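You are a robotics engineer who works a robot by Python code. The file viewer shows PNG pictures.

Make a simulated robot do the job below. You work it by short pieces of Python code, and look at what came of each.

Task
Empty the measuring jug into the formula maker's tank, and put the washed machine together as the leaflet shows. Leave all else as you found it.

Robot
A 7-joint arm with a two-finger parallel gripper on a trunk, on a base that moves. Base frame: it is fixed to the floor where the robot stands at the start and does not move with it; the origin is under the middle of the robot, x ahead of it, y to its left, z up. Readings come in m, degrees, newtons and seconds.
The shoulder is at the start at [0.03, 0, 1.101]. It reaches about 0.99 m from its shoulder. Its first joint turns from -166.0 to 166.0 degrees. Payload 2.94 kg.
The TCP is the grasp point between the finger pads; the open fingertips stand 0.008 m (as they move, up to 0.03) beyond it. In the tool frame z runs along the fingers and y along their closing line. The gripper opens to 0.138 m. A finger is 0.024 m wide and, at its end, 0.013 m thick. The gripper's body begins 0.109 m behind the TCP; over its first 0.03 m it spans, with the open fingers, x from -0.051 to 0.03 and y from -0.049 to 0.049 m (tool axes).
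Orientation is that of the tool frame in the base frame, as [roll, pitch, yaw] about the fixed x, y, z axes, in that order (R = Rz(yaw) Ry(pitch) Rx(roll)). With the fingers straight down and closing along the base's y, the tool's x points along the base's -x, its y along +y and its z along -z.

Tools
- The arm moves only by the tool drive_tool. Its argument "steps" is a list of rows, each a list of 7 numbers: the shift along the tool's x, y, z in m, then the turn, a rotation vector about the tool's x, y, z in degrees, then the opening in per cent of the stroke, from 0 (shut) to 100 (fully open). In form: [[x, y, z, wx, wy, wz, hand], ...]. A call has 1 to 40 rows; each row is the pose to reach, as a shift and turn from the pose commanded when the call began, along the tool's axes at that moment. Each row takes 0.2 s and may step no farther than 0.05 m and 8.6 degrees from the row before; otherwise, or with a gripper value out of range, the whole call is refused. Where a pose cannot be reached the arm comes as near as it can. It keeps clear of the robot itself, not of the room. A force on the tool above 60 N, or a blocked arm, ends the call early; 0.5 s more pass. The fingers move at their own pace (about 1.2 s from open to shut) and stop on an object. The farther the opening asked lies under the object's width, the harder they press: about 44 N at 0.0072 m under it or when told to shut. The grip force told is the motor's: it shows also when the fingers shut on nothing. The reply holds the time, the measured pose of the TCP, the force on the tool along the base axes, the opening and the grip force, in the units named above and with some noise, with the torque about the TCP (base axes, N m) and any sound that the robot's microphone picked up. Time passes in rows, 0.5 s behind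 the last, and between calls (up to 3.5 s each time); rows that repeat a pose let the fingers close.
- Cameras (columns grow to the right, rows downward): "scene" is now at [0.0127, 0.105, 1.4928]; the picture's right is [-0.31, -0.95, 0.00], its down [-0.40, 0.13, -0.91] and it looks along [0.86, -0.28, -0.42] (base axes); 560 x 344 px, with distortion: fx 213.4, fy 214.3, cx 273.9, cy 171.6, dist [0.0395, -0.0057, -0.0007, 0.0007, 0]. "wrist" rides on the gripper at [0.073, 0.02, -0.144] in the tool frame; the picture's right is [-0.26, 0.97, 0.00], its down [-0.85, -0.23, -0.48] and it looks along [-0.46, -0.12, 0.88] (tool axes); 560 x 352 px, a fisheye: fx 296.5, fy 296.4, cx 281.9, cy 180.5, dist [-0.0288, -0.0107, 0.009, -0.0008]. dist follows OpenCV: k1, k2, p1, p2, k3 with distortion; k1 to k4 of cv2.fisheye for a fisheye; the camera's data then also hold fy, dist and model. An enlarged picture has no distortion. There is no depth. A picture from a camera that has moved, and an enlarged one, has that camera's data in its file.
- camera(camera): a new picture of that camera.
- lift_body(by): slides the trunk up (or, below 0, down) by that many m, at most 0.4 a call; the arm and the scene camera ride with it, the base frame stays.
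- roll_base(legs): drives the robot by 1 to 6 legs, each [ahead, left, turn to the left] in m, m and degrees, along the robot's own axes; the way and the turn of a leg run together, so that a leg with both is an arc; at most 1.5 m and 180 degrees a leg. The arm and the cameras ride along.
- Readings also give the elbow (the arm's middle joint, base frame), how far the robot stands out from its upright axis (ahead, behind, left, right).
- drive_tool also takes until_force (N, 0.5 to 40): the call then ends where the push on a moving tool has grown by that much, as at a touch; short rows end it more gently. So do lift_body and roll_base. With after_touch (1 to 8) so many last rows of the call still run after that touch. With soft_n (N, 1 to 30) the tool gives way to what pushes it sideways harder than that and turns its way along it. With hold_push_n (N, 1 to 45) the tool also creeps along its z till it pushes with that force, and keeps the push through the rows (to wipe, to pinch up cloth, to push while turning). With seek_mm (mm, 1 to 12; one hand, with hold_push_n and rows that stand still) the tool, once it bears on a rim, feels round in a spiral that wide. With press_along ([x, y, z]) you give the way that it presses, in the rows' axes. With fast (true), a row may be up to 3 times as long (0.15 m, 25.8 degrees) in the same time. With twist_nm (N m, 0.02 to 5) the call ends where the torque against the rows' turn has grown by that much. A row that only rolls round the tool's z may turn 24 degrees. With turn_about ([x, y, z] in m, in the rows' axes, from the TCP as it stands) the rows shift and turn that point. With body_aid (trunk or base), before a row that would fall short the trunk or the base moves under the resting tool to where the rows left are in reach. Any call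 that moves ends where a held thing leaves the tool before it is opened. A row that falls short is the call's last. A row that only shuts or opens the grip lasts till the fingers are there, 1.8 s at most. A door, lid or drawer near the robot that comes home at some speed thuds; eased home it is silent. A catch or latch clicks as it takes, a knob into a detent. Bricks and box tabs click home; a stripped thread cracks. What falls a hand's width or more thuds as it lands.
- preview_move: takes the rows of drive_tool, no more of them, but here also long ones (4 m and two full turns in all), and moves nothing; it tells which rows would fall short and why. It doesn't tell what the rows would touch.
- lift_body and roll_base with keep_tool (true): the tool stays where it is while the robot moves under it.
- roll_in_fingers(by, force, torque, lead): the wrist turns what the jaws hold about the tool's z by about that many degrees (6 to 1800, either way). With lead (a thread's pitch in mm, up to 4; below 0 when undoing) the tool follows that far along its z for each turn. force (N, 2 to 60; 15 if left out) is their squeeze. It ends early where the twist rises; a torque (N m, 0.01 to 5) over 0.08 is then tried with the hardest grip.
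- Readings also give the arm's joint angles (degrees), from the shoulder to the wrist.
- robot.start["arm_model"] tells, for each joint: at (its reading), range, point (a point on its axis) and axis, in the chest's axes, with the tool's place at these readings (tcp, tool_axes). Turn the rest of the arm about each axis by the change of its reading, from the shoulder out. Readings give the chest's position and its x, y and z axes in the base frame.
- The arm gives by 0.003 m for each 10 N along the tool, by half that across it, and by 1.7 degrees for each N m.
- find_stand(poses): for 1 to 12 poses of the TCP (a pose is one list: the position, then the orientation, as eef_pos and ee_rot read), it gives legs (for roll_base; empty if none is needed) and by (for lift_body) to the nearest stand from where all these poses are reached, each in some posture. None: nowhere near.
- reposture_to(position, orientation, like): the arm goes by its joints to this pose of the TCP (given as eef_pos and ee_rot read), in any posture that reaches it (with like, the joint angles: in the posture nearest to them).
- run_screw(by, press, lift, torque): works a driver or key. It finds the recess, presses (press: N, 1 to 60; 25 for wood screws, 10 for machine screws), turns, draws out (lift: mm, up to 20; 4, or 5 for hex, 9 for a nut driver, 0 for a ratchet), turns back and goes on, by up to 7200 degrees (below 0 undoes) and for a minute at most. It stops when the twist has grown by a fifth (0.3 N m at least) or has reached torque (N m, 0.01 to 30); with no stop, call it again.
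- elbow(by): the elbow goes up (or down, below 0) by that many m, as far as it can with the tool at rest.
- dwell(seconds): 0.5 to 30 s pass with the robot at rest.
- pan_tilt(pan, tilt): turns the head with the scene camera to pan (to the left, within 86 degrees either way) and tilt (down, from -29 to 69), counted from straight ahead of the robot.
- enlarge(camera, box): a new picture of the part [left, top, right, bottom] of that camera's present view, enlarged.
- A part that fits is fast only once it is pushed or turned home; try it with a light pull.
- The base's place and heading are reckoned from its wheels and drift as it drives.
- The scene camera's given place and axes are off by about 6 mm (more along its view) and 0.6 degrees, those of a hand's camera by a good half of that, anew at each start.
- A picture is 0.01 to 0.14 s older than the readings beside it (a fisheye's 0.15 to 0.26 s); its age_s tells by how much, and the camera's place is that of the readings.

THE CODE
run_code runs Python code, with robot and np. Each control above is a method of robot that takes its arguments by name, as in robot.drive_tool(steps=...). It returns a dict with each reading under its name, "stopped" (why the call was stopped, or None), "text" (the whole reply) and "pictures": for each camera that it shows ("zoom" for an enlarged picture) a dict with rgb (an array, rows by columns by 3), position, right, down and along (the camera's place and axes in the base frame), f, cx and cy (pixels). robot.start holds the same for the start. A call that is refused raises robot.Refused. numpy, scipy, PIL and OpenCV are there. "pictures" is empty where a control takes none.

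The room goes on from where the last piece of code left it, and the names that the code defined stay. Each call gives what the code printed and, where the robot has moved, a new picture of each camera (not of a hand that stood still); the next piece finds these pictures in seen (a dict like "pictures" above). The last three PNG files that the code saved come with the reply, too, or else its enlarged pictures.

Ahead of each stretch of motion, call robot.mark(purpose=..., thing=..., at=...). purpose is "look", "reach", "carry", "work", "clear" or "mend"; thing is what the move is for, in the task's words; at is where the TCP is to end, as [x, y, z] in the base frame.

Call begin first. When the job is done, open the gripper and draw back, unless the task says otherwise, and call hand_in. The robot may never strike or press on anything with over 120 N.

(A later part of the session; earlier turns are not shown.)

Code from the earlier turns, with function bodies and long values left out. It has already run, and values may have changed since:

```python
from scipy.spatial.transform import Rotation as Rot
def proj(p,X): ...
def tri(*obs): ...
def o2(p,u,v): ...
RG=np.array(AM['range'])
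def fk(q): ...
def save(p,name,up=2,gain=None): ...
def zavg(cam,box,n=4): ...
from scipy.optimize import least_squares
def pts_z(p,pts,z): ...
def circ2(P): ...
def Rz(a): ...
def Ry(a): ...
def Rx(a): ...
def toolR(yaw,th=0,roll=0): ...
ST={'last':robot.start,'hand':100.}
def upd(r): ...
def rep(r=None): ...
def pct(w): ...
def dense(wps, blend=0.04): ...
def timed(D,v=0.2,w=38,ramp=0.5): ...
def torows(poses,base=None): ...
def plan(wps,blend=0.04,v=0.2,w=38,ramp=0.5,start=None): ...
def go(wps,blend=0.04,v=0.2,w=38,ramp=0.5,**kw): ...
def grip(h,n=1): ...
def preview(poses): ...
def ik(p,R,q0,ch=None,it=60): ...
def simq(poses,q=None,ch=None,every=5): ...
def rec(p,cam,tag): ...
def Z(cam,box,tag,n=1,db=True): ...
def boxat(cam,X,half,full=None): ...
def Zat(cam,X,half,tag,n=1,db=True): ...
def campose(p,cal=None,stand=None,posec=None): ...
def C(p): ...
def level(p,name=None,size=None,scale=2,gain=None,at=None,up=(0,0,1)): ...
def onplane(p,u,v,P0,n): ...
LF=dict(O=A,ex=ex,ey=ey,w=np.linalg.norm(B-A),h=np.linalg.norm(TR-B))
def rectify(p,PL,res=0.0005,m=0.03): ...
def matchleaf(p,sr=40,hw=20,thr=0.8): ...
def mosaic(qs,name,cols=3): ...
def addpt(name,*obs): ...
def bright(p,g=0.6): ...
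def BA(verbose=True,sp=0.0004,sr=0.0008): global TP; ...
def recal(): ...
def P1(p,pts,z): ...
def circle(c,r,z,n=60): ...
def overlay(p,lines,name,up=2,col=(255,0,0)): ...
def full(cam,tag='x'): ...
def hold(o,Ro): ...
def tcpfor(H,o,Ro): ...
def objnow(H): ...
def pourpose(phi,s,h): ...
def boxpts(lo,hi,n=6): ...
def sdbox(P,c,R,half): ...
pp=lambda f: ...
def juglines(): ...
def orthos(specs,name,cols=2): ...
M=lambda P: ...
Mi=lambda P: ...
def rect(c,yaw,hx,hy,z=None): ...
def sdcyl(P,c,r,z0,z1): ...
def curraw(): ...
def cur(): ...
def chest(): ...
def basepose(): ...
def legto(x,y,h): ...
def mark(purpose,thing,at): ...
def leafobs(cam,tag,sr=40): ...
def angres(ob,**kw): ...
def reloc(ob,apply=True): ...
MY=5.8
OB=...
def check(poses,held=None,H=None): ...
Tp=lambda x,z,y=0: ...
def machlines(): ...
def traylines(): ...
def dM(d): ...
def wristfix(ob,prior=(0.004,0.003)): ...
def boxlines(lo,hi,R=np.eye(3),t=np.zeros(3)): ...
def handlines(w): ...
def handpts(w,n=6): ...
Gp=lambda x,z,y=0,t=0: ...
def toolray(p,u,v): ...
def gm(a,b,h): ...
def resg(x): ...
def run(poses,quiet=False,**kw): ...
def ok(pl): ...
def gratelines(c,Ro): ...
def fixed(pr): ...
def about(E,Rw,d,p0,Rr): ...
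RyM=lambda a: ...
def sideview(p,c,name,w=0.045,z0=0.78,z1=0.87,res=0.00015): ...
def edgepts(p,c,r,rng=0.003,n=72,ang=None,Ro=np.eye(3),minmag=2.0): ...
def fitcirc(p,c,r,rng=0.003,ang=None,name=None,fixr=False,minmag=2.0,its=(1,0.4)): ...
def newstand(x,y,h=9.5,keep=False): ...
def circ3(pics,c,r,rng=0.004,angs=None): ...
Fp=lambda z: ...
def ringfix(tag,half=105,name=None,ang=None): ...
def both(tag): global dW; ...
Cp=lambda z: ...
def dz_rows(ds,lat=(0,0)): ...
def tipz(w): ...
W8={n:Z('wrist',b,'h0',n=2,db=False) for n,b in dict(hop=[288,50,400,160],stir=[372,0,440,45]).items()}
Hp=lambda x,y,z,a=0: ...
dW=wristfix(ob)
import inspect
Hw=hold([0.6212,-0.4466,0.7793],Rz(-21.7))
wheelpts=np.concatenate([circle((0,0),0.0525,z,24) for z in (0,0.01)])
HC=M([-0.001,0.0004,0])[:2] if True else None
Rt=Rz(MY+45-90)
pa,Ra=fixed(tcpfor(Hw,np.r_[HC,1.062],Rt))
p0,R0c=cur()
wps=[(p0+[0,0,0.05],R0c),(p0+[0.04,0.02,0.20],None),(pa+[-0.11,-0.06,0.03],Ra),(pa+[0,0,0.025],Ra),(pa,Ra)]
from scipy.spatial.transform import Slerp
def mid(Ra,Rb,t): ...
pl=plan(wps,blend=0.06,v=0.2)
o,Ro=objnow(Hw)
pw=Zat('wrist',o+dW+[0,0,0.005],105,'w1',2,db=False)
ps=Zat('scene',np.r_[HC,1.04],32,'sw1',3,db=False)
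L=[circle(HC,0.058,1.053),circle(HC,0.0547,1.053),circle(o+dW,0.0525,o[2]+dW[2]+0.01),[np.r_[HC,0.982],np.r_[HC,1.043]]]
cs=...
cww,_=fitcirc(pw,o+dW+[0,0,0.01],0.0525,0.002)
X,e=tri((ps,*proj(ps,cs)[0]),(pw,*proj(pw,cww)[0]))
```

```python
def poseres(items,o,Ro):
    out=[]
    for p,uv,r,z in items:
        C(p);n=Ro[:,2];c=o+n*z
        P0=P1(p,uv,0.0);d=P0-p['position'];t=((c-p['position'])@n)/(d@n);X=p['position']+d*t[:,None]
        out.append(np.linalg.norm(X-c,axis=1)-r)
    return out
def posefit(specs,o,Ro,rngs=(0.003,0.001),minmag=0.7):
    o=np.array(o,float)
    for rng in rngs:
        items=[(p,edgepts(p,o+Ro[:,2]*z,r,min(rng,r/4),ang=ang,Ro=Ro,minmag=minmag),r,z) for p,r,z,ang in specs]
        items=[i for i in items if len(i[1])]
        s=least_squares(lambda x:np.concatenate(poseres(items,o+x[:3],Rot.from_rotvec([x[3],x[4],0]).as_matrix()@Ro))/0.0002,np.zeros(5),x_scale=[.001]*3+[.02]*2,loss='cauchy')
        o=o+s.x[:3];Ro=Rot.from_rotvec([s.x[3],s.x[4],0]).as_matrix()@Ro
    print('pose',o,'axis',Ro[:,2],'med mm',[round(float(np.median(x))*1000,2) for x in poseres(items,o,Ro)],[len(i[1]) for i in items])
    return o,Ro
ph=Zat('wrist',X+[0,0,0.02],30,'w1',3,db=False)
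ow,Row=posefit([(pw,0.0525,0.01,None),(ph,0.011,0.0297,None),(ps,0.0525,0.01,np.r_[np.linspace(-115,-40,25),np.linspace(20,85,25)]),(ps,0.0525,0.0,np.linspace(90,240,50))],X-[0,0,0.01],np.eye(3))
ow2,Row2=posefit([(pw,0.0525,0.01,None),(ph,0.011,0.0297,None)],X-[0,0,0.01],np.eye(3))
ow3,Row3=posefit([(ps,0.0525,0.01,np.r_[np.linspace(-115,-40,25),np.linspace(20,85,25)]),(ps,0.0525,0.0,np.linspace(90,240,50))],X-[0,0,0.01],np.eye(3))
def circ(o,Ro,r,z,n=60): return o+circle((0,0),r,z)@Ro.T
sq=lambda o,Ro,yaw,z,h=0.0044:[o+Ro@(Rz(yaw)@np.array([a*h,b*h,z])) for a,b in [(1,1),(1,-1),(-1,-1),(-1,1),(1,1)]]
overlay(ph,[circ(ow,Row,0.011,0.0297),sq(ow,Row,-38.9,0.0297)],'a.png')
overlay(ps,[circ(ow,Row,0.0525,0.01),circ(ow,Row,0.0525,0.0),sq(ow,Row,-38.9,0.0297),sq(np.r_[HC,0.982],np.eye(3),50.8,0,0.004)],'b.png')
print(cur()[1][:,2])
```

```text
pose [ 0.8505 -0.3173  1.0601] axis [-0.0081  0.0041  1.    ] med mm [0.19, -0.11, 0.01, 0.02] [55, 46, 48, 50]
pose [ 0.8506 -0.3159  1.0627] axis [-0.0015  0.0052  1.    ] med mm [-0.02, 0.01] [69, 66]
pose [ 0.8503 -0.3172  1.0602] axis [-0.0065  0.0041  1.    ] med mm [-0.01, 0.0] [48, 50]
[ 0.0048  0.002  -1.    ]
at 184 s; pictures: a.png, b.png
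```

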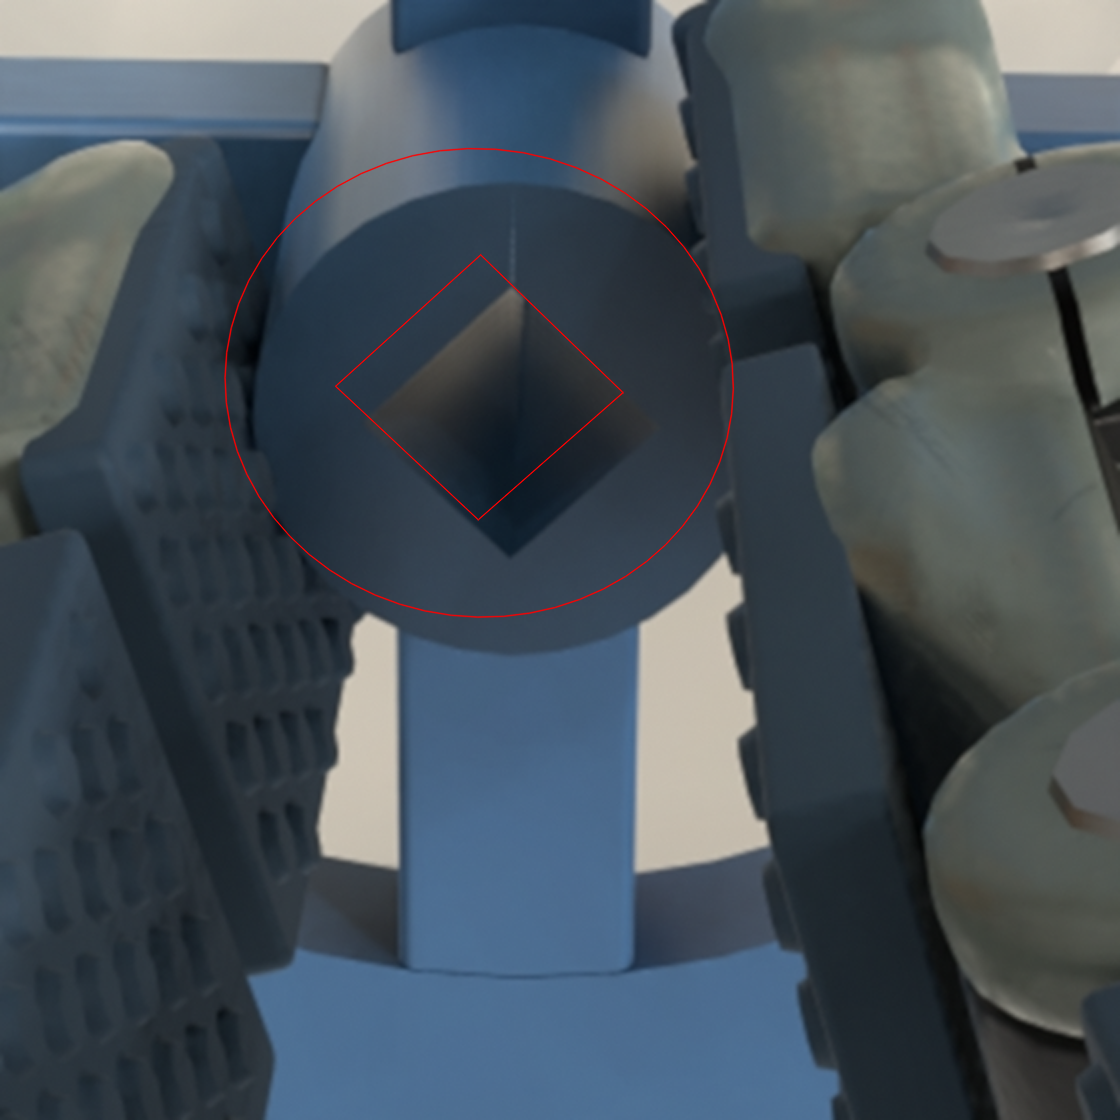

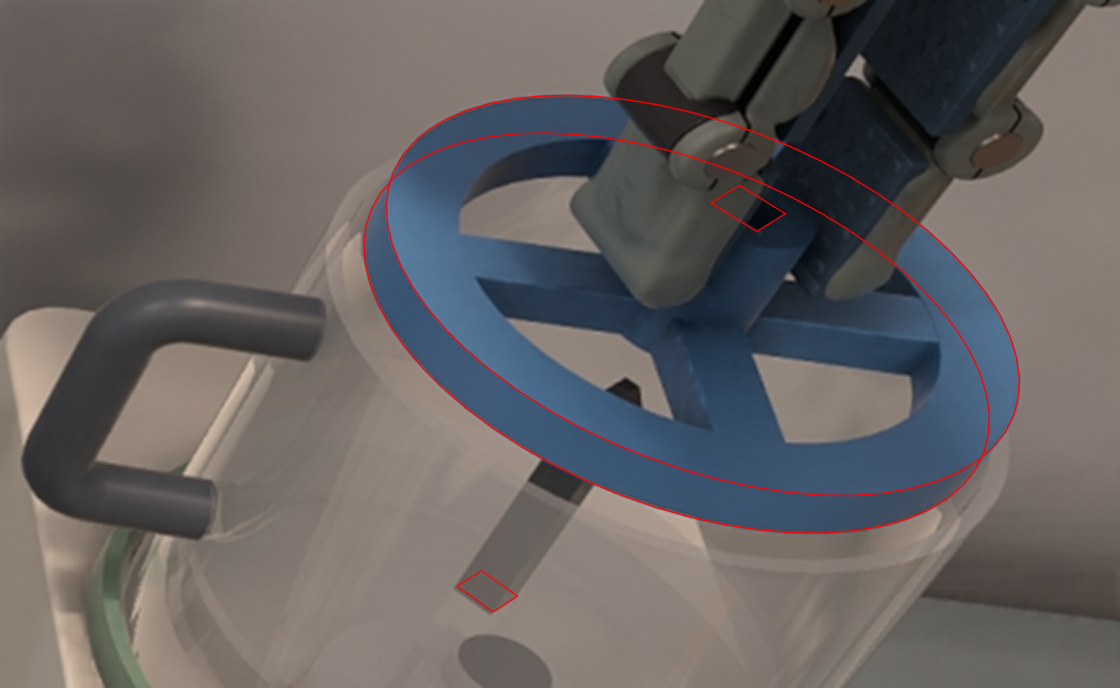

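```python
pr=Zat('wrist',np.r_[HC,1.053]+dM([-0.055,0,0]),45,'w1',6,db=False)
save(pr,'a.png',gain=None)
overlay(pr,[circle(HC,0.058,1.053),circle(HC,0.0547,1.053),M(circle((0,0),0.0643,0.9572))],'b.png')
ps2=Zat('scene',np.r_[HC,1.04],26,'sw1',8,db=False)
overlay(ps2,[circle(HC,0.058,1.053)[::1],[np.r_[HC,0.982],np.r_[HC,1.043]]],'c.png')
```

```text
at 184 s; pictures: a.png, b.png, c.png
```

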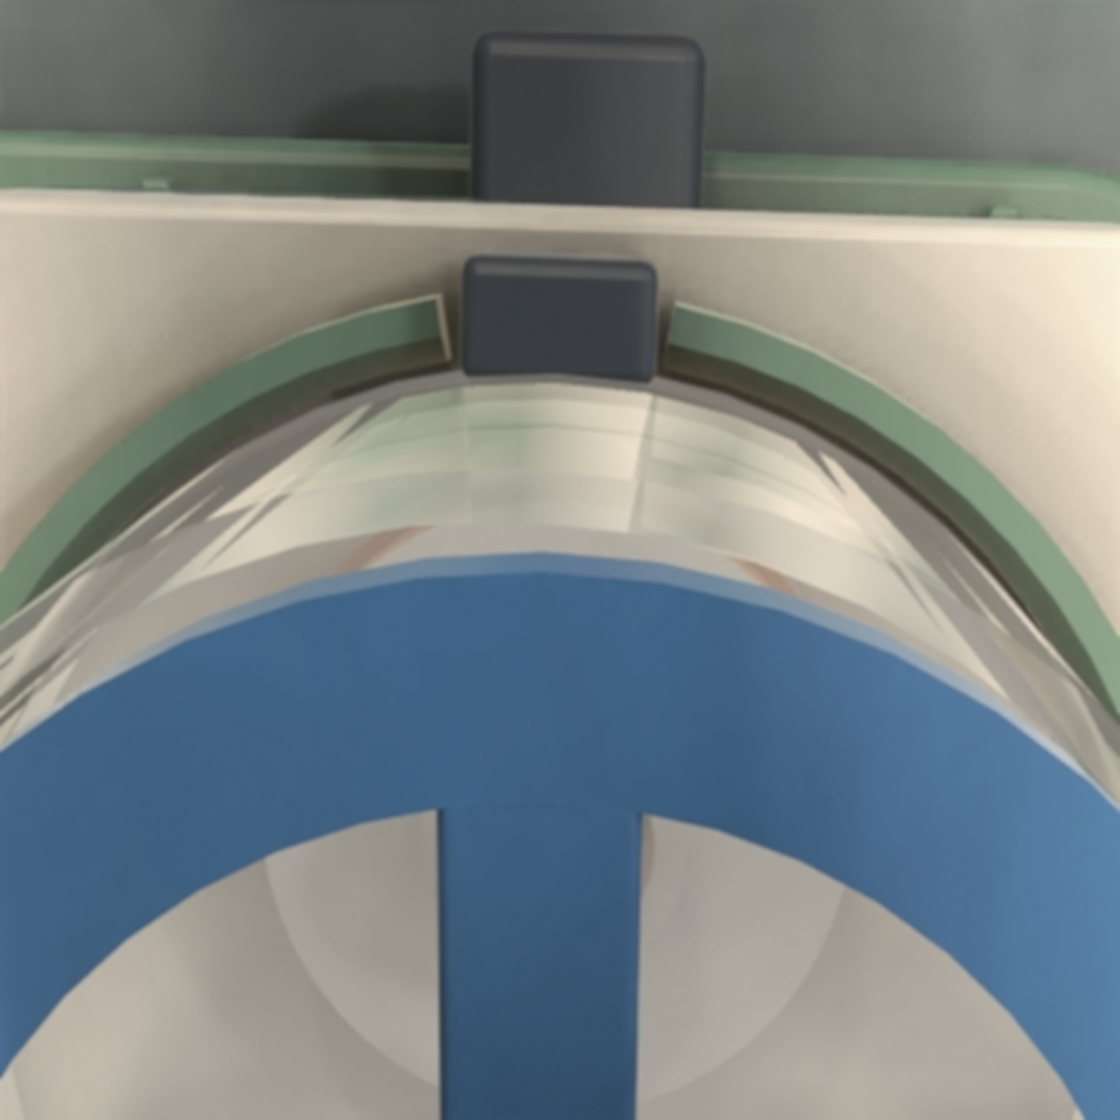

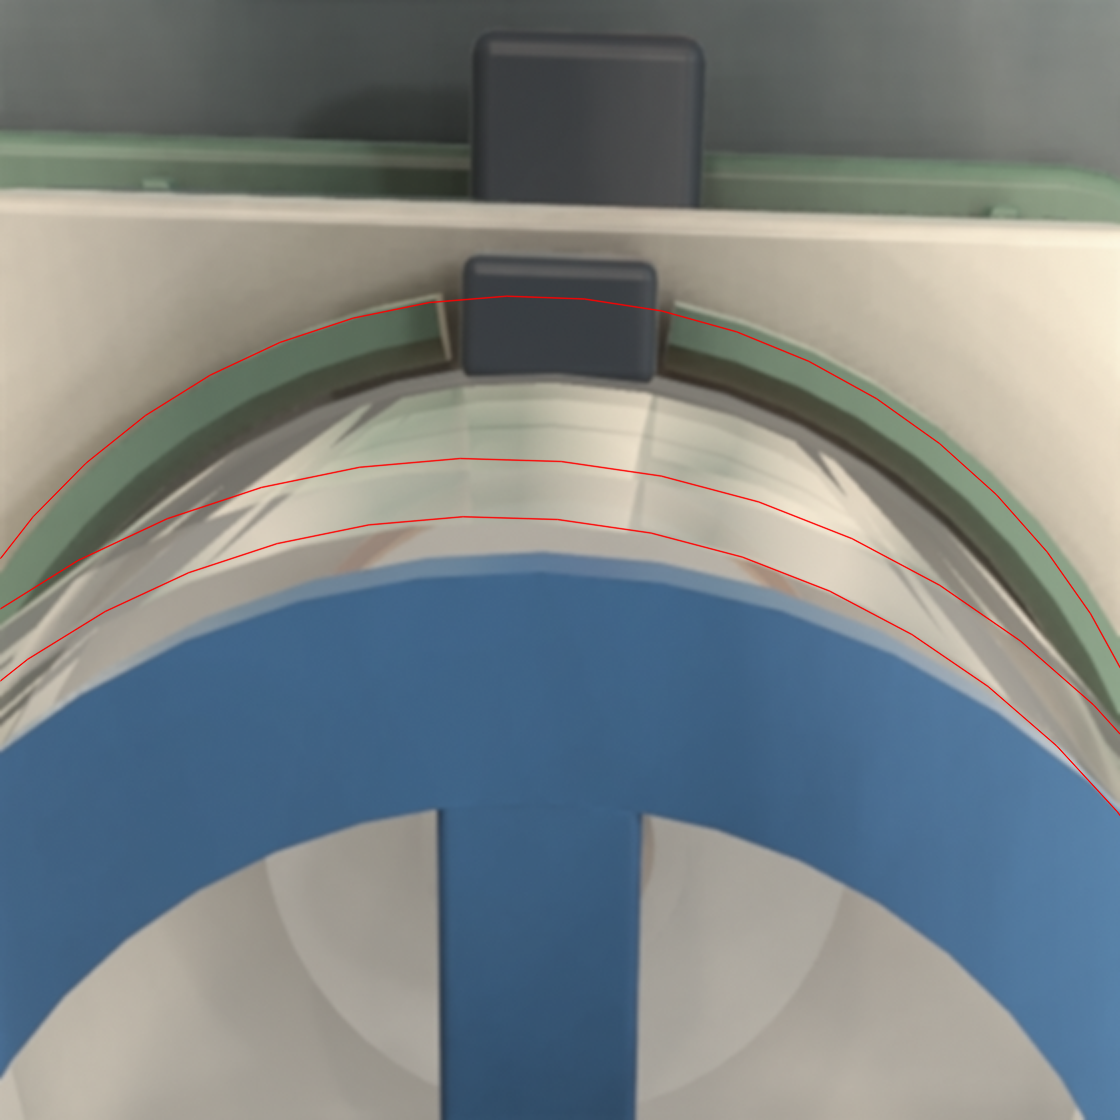

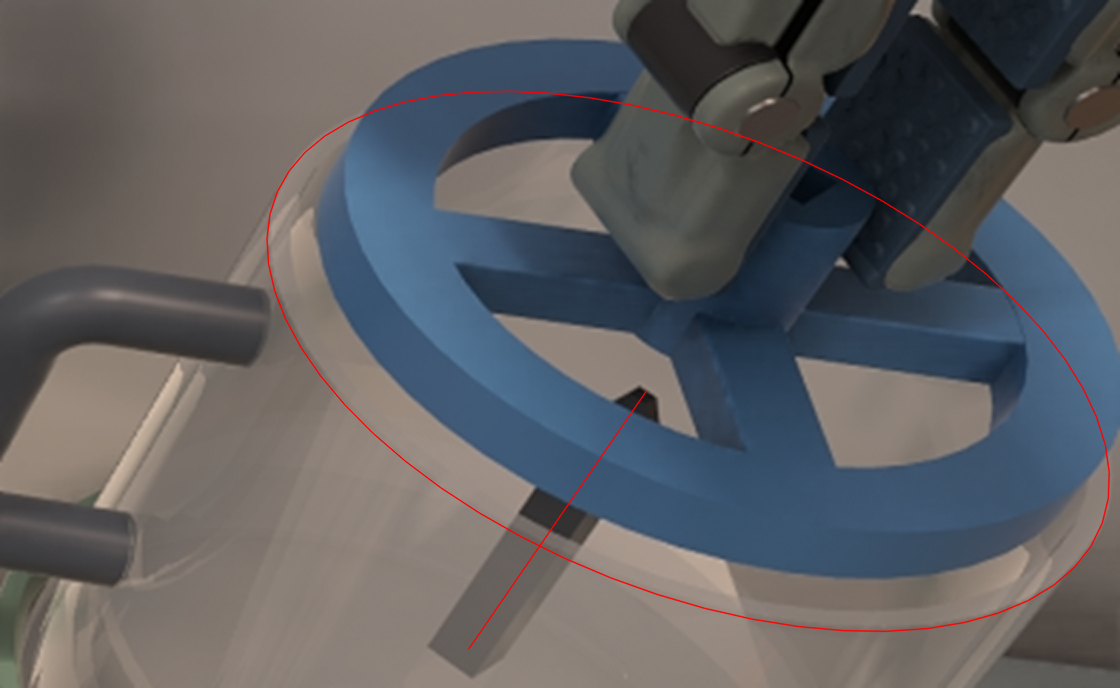

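```python
p0,Rc=cur()
Rfix=Rot.from_rotvec(np.cross([-0.004,0.0045,1],[0,0,1])).as_matrix()@Rz(-0.3)
E=p0-[0,0,0.046]
q1,R1=about(E,Rfix,np.array([0.002,-0.0017,-0.005]),p0,Rc)
q2=q1+[0,0,-0.082]
pl=plan([(q1,R1),(q2,R1)],blend=0.002,v=0.03)
print(ok(pl));zw0=p0[2]
r=run(pl,until_force=8)
print(cur()[0],cur()[0]-p0)
```

```text
wrist dist 0.619..0.634 every row is in reach
True
clock 188.3 | stopped stopped in row 18: the force on the tool changed by as much as was asked; the commanded pose now lies on the row's line, as far along as the tool got | eef_pos [0.8494, -0.3165, 1.0287] | ee_rot [179.4, 0.5, -157.8] | contact_force [1.6, 2.4, 1.2] | wrist_torque [0.03, -0.11, -0.04] | opening 0.0219 | finger_force 43.7 | joint angles [-124.2, -65.4, -112.3, 70.3, -58.2, 79.0, -6.8] | elbow [0.503, -0.3813, 1.3499] | robot x, y, heading [0.2233, -0.1667, 8.9] | chest position [0.2258, -0.1662, 1.2107]
    joints allow a turn about the tool's z of [190.0, -170.0]
    stopped in row 18 the force on the tool changed by as much as was asked; the commanded pose now lies on the row's line, as far along as the tool got
[ 0.8516 -0.3194  1.0287] [ 0.0026 -0.0031 -0.079 ]
at 188 s; pictures: scene, wrist
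```

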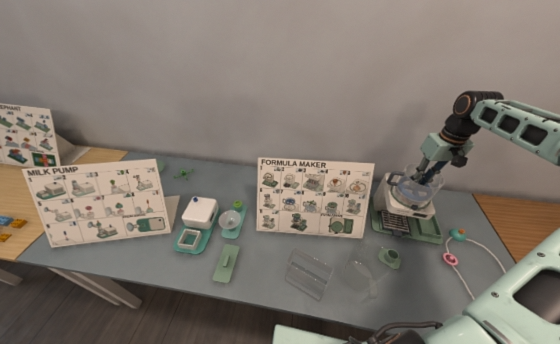

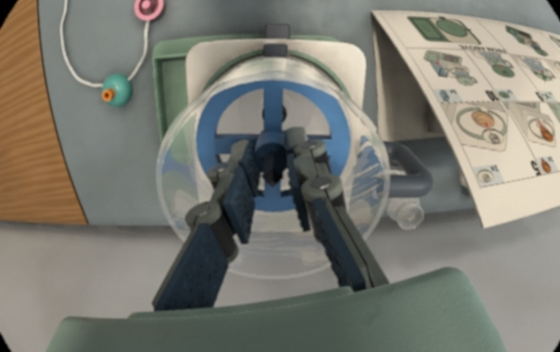

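```python
ps2=Zat('scene',np.r_[HC,1.0],30,'sw1',5,db=False)
overlay(ps2,[circle(HC,0.0525,0.982),circle(HC,0.0525,0.992)],'a.png')
pw=Zat('wrist',np.r_[HC,1.0],110,'w2',2,db=False);save(pw,'b.png')
pl_=Zat('scene',LF['O']+0.5*LF['w']*LF['ex']+0.55*LF['h']*LF['ey'],45,'sw1',6,db=False);save(pl_,'c.png')
```

```text
at 188 s; pictures: a.png, b.png, c.png
```

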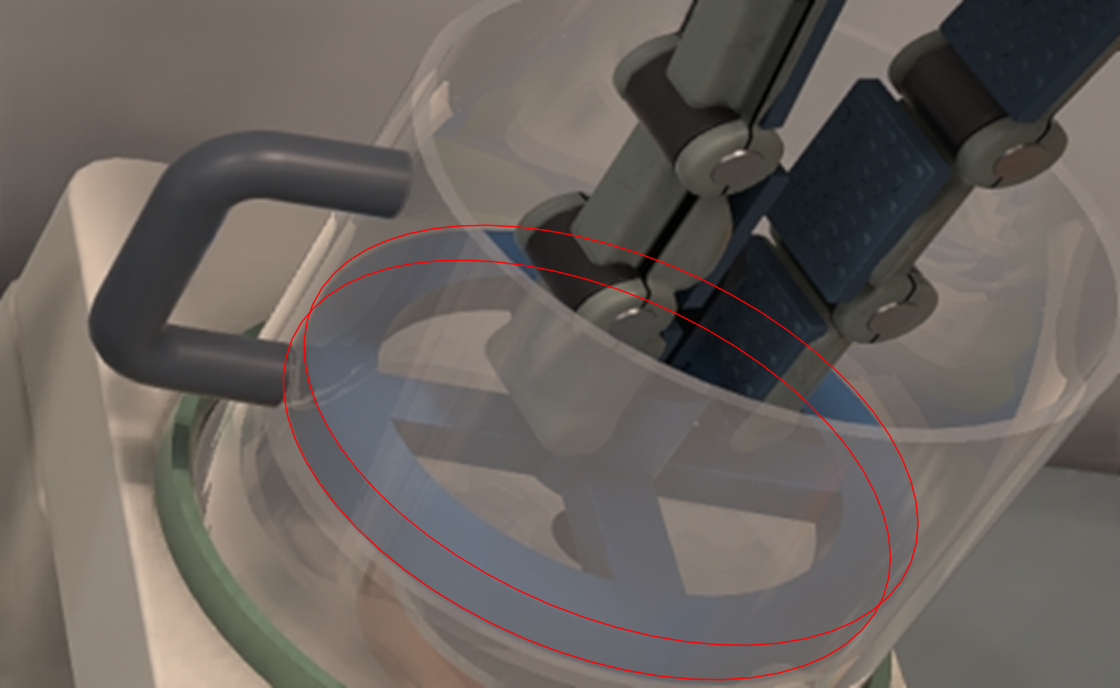

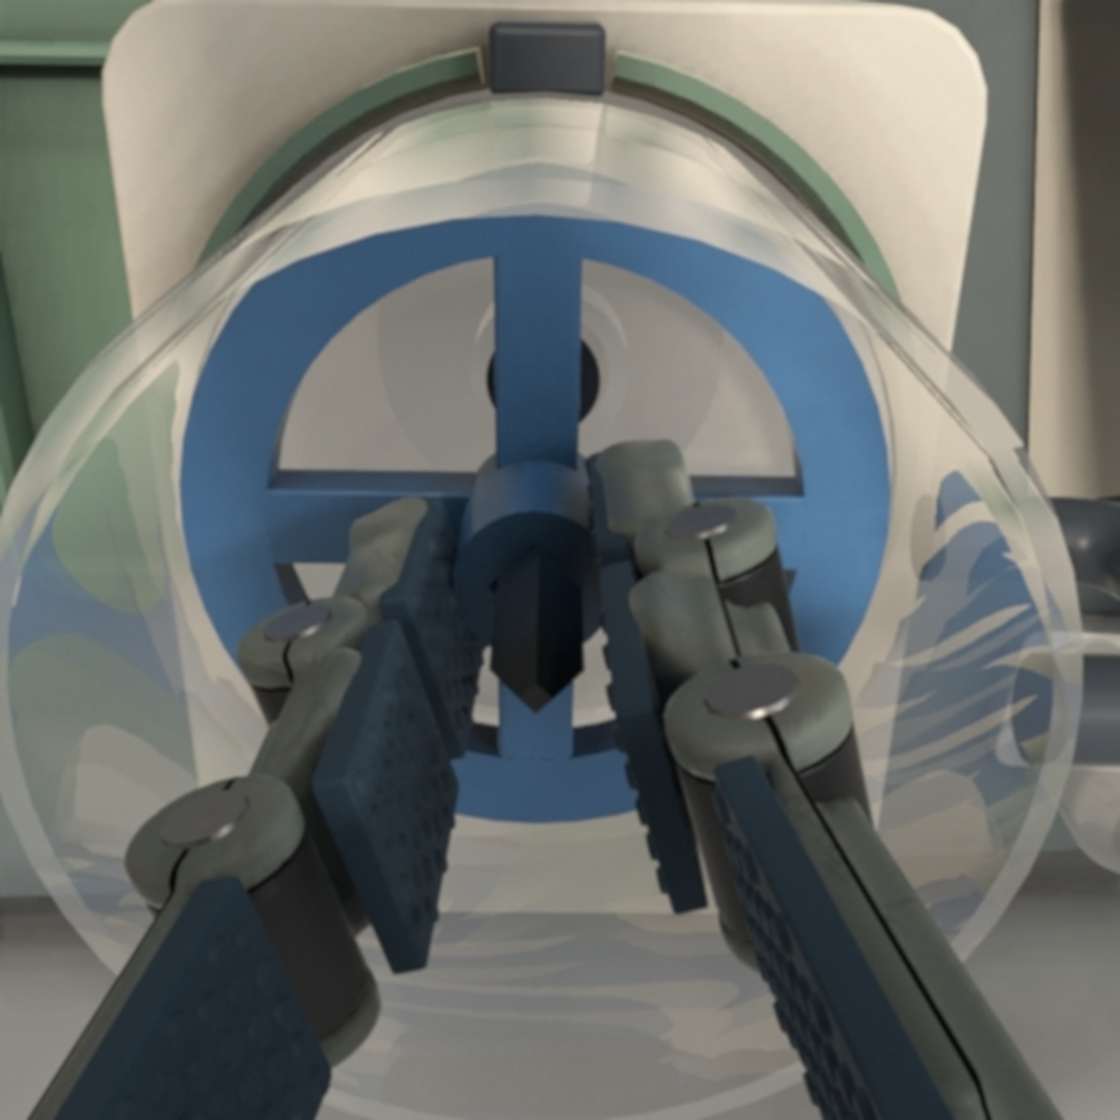

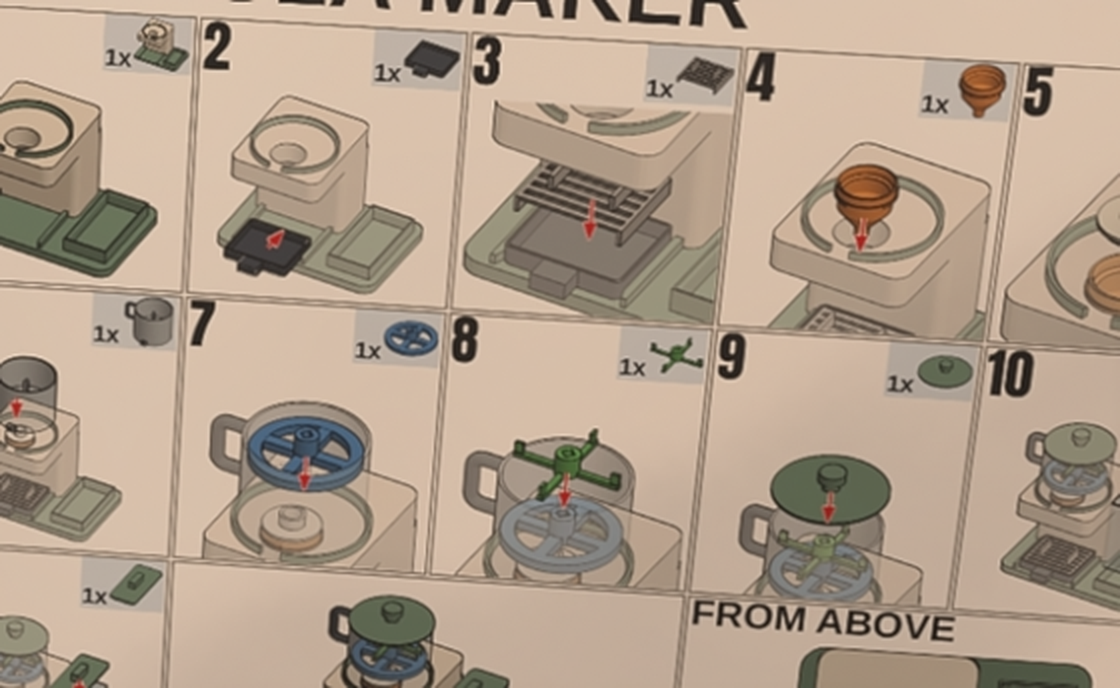

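```python
p0,Rc=cur()
mark('work','blue wheel',p0)
r=go([(p0+[0,0.0005,-0.008],Rc)],v=0.012,until_force=15)
print(cur()[0]-p0)
p1,Rc=cur()
top=np.r_[p1[:2],1.125]
mark('clear','blue wheel',top)
r=grip(pct(0.032))
pl=plan([(top,Rc)],v=0.14)
print(ok(pl));r=run(pl)
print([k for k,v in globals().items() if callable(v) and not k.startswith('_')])
```

```text
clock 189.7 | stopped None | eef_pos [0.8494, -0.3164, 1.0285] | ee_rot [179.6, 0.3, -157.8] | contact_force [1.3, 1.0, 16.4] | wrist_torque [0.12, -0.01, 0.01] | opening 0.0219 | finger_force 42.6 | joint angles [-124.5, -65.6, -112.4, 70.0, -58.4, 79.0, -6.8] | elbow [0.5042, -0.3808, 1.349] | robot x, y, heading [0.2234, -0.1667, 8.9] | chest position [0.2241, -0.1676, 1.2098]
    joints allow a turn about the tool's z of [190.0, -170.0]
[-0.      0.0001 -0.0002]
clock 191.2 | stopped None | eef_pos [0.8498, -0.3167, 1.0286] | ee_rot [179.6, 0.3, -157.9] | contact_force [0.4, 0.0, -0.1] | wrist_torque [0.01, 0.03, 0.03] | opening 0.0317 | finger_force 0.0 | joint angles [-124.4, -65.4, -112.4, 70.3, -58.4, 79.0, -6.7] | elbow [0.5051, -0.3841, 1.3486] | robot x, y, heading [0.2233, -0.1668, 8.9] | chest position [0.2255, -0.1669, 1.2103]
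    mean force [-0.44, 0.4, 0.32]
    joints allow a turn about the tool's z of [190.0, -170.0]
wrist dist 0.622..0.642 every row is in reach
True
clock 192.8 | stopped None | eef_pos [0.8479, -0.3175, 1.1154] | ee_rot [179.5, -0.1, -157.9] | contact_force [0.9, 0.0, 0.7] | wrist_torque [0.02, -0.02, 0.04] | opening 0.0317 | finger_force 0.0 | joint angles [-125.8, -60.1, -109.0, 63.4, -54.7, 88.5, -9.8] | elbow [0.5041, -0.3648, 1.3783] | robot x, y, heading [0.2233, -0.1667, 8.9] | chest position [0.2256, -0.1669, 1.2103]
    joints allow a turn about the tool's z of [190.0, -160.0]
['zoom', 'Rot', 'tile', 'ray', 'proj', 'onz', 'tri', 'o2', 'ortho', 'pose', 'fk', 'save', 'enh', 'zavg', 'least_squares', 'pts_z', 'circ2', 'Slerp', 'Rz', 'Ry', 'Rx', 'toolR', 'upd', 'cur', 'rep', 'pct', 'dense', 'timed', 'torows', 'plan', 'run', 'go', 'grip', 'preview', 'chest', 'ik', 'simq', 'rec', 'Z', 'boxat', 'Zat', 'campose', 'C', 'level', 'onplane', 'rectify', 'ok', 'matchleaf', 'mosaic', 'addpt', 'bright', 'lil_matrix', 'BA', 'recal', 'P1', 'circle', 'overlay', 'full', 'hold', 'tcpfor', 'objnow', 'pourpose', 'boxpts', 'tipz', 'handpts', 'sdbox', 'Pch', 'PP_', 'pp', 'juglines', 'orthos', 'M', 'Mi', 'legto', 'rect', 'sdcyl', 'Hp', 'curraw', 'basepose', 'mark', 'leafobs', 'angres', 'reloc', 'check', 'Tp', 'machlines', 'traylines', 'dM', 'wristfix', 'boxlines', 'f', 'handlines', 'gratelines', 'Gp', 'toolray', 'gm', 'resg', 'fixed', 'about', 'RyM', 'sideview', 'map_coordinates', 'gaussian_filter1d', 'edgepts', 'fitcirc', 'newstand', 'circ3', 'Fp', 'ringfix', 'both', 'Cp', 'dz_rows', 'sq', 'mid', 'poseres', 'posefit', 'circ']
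at 193 s; pictures: scene, wrist
```

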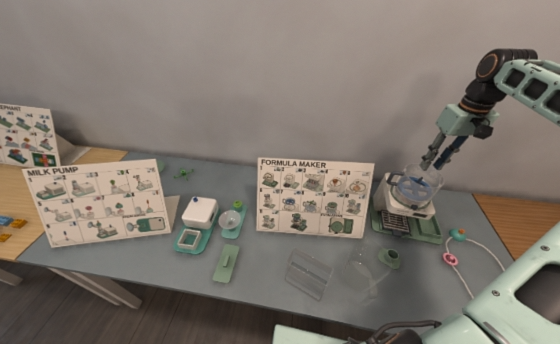

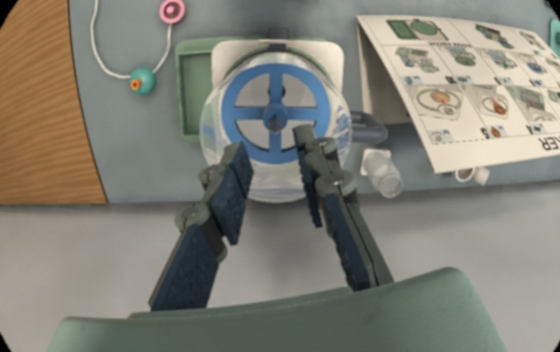

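```python
both('w3')
pw=Zat('wrist',np.r_[HC,1.0],60,'w3',3,db=False)
oh,Roh=posefit([(pw,0.0525,0.01,None),(pw,0.011,0.0297,None)],np.r_[HC,0.982],np.eye(3))
overlay(pw,[circ(oh,Roh,0.0525,0.01),circ(oh,Roh,0.011,0.0297),sq(oh,Roh,50.8,0.0297)],'a.png')
print(Mi(oh))
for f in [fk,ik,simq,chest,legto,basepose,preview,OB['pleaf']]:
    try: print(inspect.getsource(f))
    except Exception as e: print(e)
print(ST['last']['text'])
save(W8['stir'],'b.png')
```

```text
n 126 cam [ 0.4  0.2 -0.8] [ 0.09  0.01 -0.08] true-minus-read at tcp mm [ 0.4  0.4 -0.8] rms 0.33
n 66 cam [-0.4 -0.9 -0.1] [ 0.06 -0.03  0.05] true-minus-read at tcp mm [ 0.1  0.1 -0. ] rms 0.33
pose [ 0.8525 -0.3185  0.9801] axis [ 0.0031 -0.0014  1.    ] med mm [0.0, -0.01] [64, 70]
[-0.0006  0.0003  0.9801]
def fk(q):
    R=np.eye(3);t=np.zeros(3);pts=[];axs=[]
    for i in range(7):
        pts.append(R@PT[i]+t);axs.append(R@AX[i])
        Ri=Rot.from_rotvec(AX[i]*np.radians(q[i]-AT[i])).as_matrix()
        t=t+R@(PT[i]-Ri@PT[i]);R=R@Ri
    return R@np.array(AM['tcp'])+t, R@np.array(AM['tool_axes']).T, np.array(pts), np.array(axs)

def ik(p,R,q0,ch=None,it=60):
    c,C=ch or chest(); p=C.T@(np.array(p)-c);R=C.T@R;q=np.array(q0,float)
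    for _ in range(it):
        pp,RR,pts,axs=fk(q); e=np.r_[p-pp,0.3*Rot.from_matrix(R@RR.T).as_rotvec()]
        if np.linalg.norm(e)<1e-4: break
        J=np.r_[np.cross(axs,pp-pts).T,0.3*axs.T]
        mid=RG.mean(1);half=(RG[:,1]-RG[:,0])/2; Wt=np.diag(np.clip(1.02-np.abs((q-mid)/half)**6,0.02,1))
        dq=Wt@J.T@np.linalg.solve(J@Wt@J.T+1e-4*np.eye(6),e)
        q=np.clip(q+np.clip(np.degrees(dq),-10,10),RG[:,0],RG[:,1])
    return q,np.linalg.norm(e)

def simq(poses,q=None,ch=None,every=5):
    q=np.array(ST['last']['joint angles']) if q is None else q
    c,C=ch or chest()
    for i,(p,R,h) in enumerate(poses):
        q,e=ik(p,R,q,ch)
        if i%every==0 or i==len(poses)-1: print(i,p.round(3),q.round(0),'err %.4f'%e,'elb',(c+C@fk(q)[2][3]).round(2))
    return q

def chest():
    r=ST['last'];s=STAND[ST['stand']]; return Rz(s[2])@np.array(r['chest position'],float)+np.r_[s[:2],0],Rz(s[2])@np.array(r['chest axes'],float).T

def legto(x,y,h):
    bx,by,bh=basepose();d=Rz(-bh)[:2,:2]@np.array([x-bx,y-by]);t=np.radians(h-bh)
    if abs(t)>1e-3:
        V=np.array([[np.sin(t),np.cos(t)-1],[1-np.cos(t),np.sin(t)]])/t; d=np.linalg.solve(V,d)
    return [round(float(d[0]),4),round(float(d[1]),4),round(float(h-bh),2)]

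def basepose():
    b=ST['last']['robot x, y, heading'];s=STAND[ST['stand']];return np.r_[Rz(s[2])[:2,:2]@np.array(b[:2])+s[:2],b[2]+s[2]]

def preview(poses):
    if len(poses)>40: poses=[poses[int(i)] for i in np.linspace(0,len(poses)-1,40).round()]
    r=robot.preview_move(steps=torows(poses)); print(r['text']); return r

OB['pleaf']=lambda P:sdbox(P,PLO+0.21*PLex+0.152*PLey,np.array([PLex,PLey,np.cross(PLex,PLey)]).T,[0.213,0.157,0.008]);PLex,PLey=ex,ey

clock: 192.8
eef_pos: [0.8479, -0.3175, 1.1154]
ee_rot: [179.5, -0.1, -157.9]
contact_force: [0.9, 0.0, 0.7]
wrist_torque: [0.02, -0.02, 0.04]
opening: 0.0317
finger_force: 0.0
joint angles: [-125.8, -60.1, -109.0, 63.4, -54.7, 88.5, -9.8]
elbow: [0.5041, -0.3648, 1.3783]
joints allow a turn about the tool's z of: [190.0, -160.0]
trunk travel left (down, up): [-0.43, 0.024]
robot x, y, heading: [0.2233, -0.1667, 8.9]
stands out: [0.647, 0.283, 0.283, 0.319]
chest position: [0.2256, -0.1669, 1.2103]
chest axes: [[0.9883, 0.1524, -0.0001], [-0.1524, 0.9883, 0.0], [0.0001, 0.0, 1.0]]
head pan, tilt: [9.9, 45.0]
at 193 s; pictures: a.png, b.png
```

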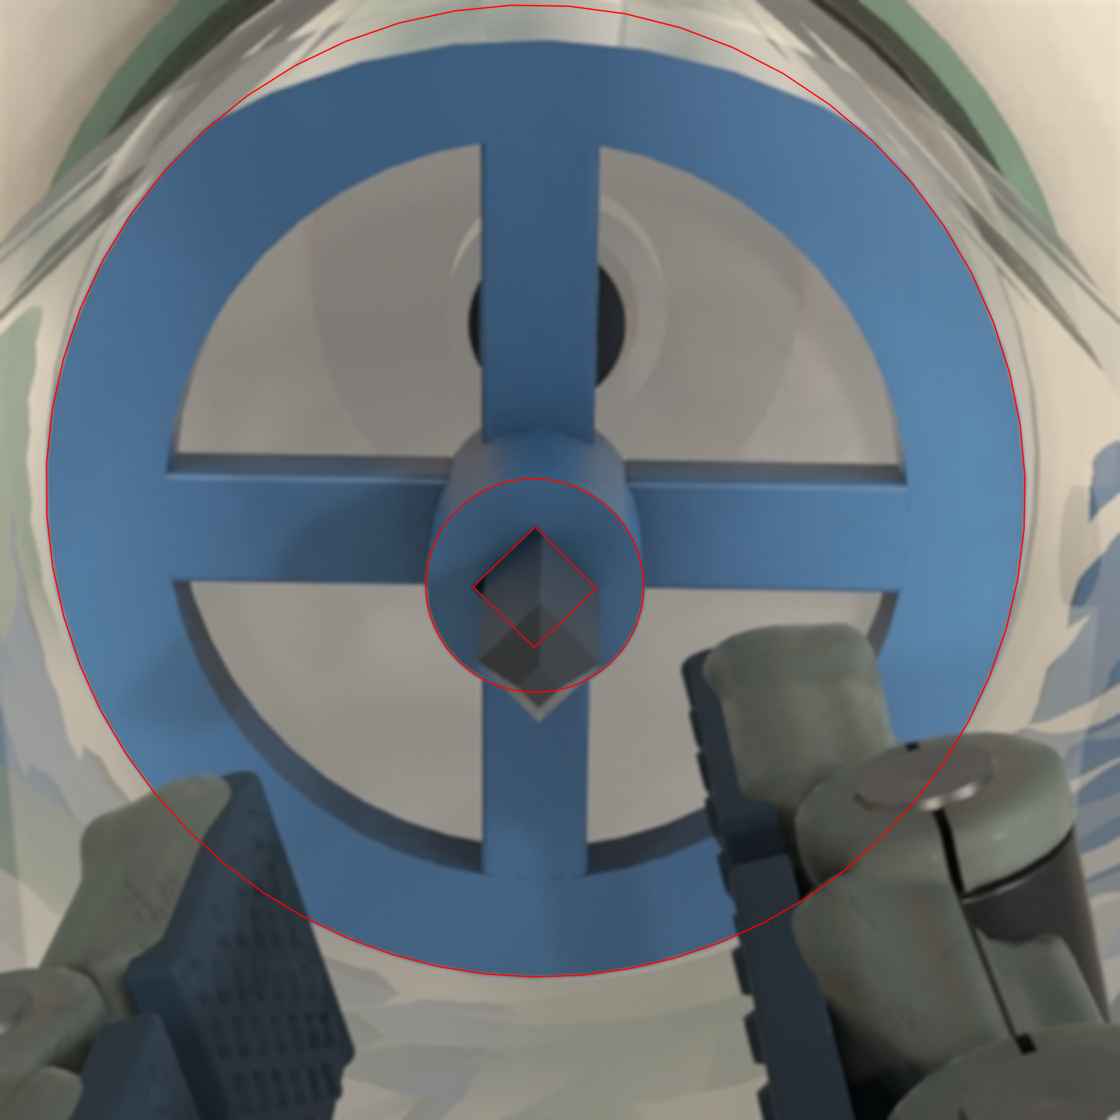

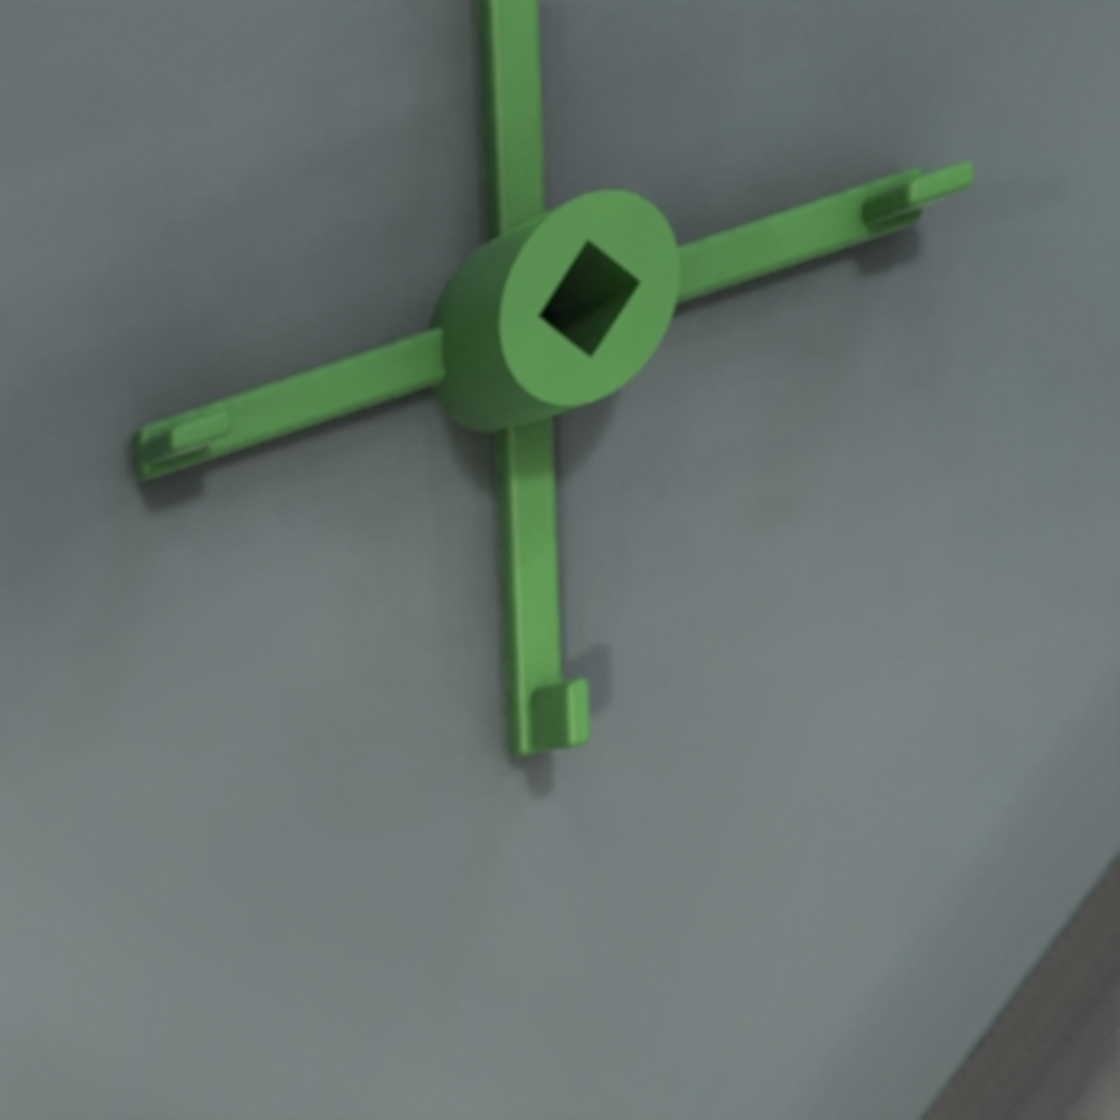

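```python
HC=np.array([0.8525,-0.3183])
st=C(W8['stir'])
pss=Zat('scene',[0.788,0.669,0.79],16,'sw3',8,db=False);save(pss,'a.png')
psl=Zat('scene',[0.72,0.74,0.82],50,'sw3',6,db=False);save(psl,'b.png')
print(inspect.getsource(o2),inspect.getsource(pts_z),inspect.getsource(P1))
B=pts_z(st,[(589,240),(640,282),(591,357),(538,316)],0.80);print(B,B.mean(0))
T=pts_z(st,[(140,453),(921,193),(540,754)],0.783);print(T,np.degrees(np.arctan2(*(T[1]-T[0])[1::-1])),np.linalg.norm(T[1]-T[0]),(T[0]+T[1])/2)
print(RG)
```

```text
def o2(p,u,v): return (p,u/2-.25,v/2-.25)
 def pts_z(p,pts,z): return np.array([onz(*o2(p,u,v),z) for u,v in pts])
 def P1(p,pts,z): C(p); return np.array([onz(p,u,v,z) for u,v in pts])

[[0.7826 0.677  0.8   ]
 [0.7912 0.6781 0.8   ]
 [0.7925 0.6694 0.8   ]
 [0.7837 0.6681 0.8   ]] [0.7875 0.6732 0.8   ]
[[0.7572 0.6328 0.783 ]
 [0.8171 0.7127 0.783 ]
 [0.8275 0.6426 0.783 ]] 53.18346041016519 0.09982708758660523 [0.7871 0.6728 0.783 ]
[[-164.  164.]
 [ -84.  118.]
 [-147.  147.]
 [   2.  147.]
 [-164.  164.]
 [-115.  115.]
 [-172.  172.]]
at 193 s; pictures: a.png, b.png
```

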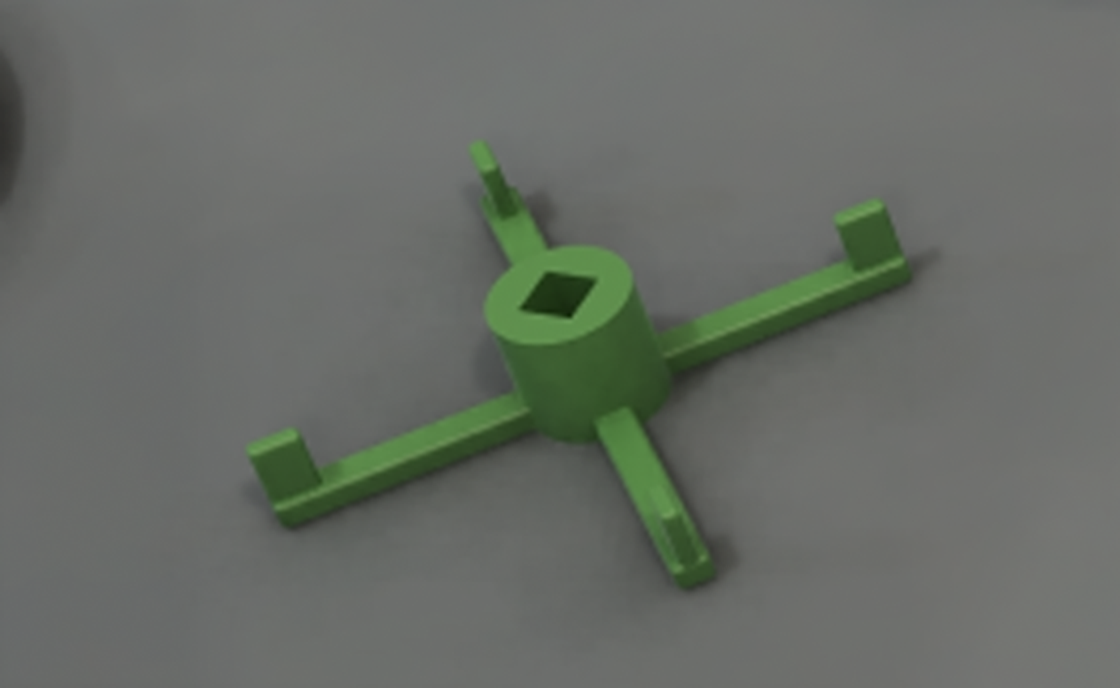

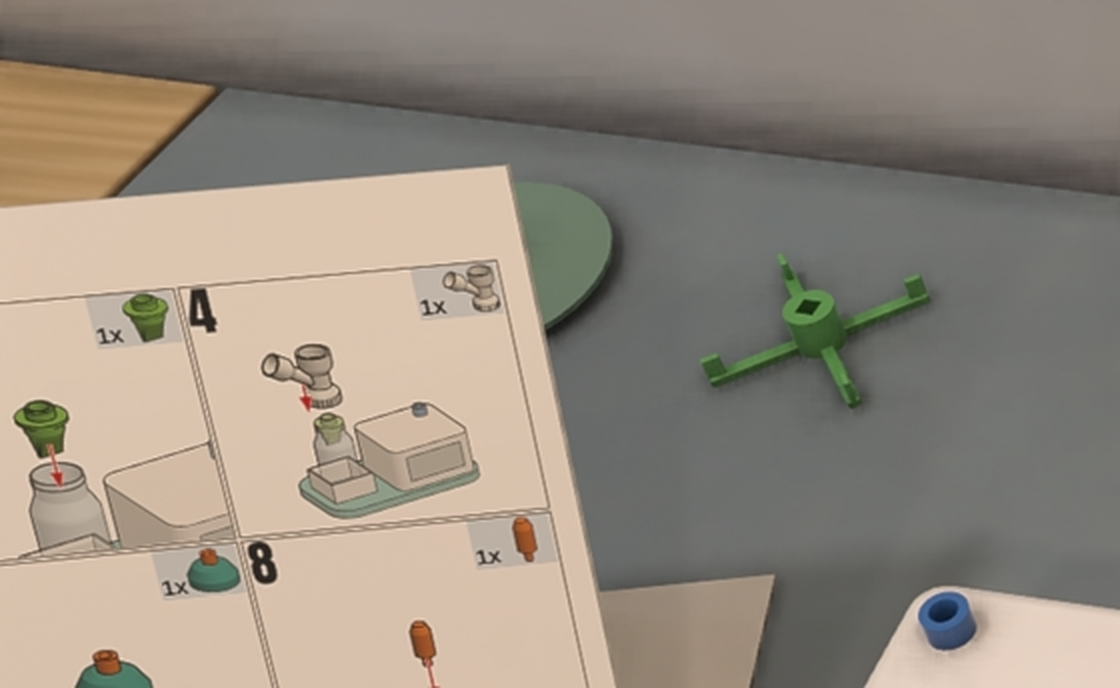

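```python
SC=np.array([0.7873,0.6730])
def linkclear(q,ch,rad=0.055):
    c,Cc=ch;pts=c+fk(q)[2]@Cc.T
    P=np.concatenate([np.linspace(pts[1],pts[3],15),np.linspace(pts[3],pts[5],20)])
    return {k:round(float(f(P).min()-rad),3) for k,f in OB.items() if f(P).min()-rad<0.1}
def simstand(x,y,h,wps,dz=0,q=None,start=None):
    c,Cc=chest();p,R=start or cur();ch=(np.array([x,y,c[2]+dz]),Rz(h))
    p1=ch[0]+ch[1]@Cc.T@(p-c);R1=ch[1]@Cc.T@R
    pl=plan(wps,start=(p1,R1,ST['hand']));q=simq(pl,q,ch,every=6);print(linkclear(q,ch));check(pl)
Rs=toolR(-12,0)
for s in [(0.114,0.54,10),(0.114,0.54,16)]:
    print(s);simstand(*s,[(np.r_[SC+[0,-0.05],1.10],Rs),(np.r_[SC,0.98],Rs),(np.r_[SC,0.818],Rs)])
print('lid')
for s in [(0.107,0.58,18),(0.12,0.58,24)]:
    print(s);simstand(*s,[(np.r_[0.764,0.80,1.11],toolR(22)),(np.r_[0.764,0.827,0.98],None),(np.r_[0.764,0.827,0.825],None)])
```

```text
(0.114, 0.54, 10)
0 [0.741 0.41  1.115] [-126.  -60. -109.   64.  -55.   88.   -8.] err 0.0000 elb [0.4  0.35 1.38]
6 [0.785 0.613 1.094] [-151.  -63. -115.   54.  -54.   88.   39.] err 0.0000 elb [0.46 0.47 1.36]
12 [0.787 0.673 0.884] [-158.  -79. -122.   56.  -62.   70.   48.] err 0.0000 elb [0.5  0.5  1.26]
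15 [0.787 0.673 0.818] [-161.  -84. -129.   52.  -59.   64.   46.] err 0.0000 elb [0.5  0.52 1.23]
{'pleaf': 0.051, 'wall': 0.071}
16 rows {}
(0.114, 0.54, 16)
0 [0.752 0.475 1.115] [-126.  -60. -109.   63.  -55.   88.   -8.] err 0.0000 elb [0.41 0.38 1.38]
6 [0.787 0.631 1.077] [-147.  -64. -117.   54.  -54.   86.   41.] err 0.0000 elb [0.47 0.48 1.35]
12 [0.787 0.673 0.849] [-153.  -82. -125.   55.  -61.   67.   47.] err 0.0000 elb [0.5  0.51 1.24]
14 [0.787 0.673 0.818] [-155.  -84. -129.   52.  -59.   64.   46.] err 0.0001 elb [0.5  0.52 1.23]
{'pleaf': 0.051, 'wall': 0.071}
15 rows {}
lid
(0.107, 0.58, 18)
0 [0.746 0.539 1.115] [-126.  -60. -109.   64.  -55.   88.   -9.] err 0.0000 elb [0.41 0.43 1.38]
6 [0.76  0.747 1.111] [-151.  -63. -112.   52.  -56.   91.   13.] err 0.0000 elb [0.46 0.56 1.36]
12 [0.764 0.827 0.928] [-161.  -79. -118.   50.  -63.   77.   21.] err 0.0000 elb [0.49 0.61 1.26]
16 [0.764 0.827 0.825] [-164.  -84. -130.   46.  -57.   66.   18.] err 0.0222 elb [0.49 0.63 1.23]
{'pleaf': 0.077, 'wall': 0.067}
17 rows {}
(0.12, 0.58, 24)
0 [0.76  0.606 1.115] [-126.  -60. -109.   64.  -55.   88.   -9.] err 0.0000 elb [0.44 0.46 1.38]
6 [0.764 0.805 1.081] [-151.  -66. -114.   52.  -57.   88.   19.] err 0.0000 elb [0.48 0.59 1.35]
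12 [0.764 0.827 0.855] [-155.  -83. -123.   53.  -63.   69.   23.] err 0.0000 elb [0.51 0.61 1.24]
14 [0.764 0.827 0.825] [-157.  -84. -128.   51.  -59.   65.   21.] err 0.0001 elb [0.51 0.62 1.23]
{'pleaf': 0.075, 'wall': 0.07}
15 rows {}
at 193 s; pictures: none, as the robot has not moved
```

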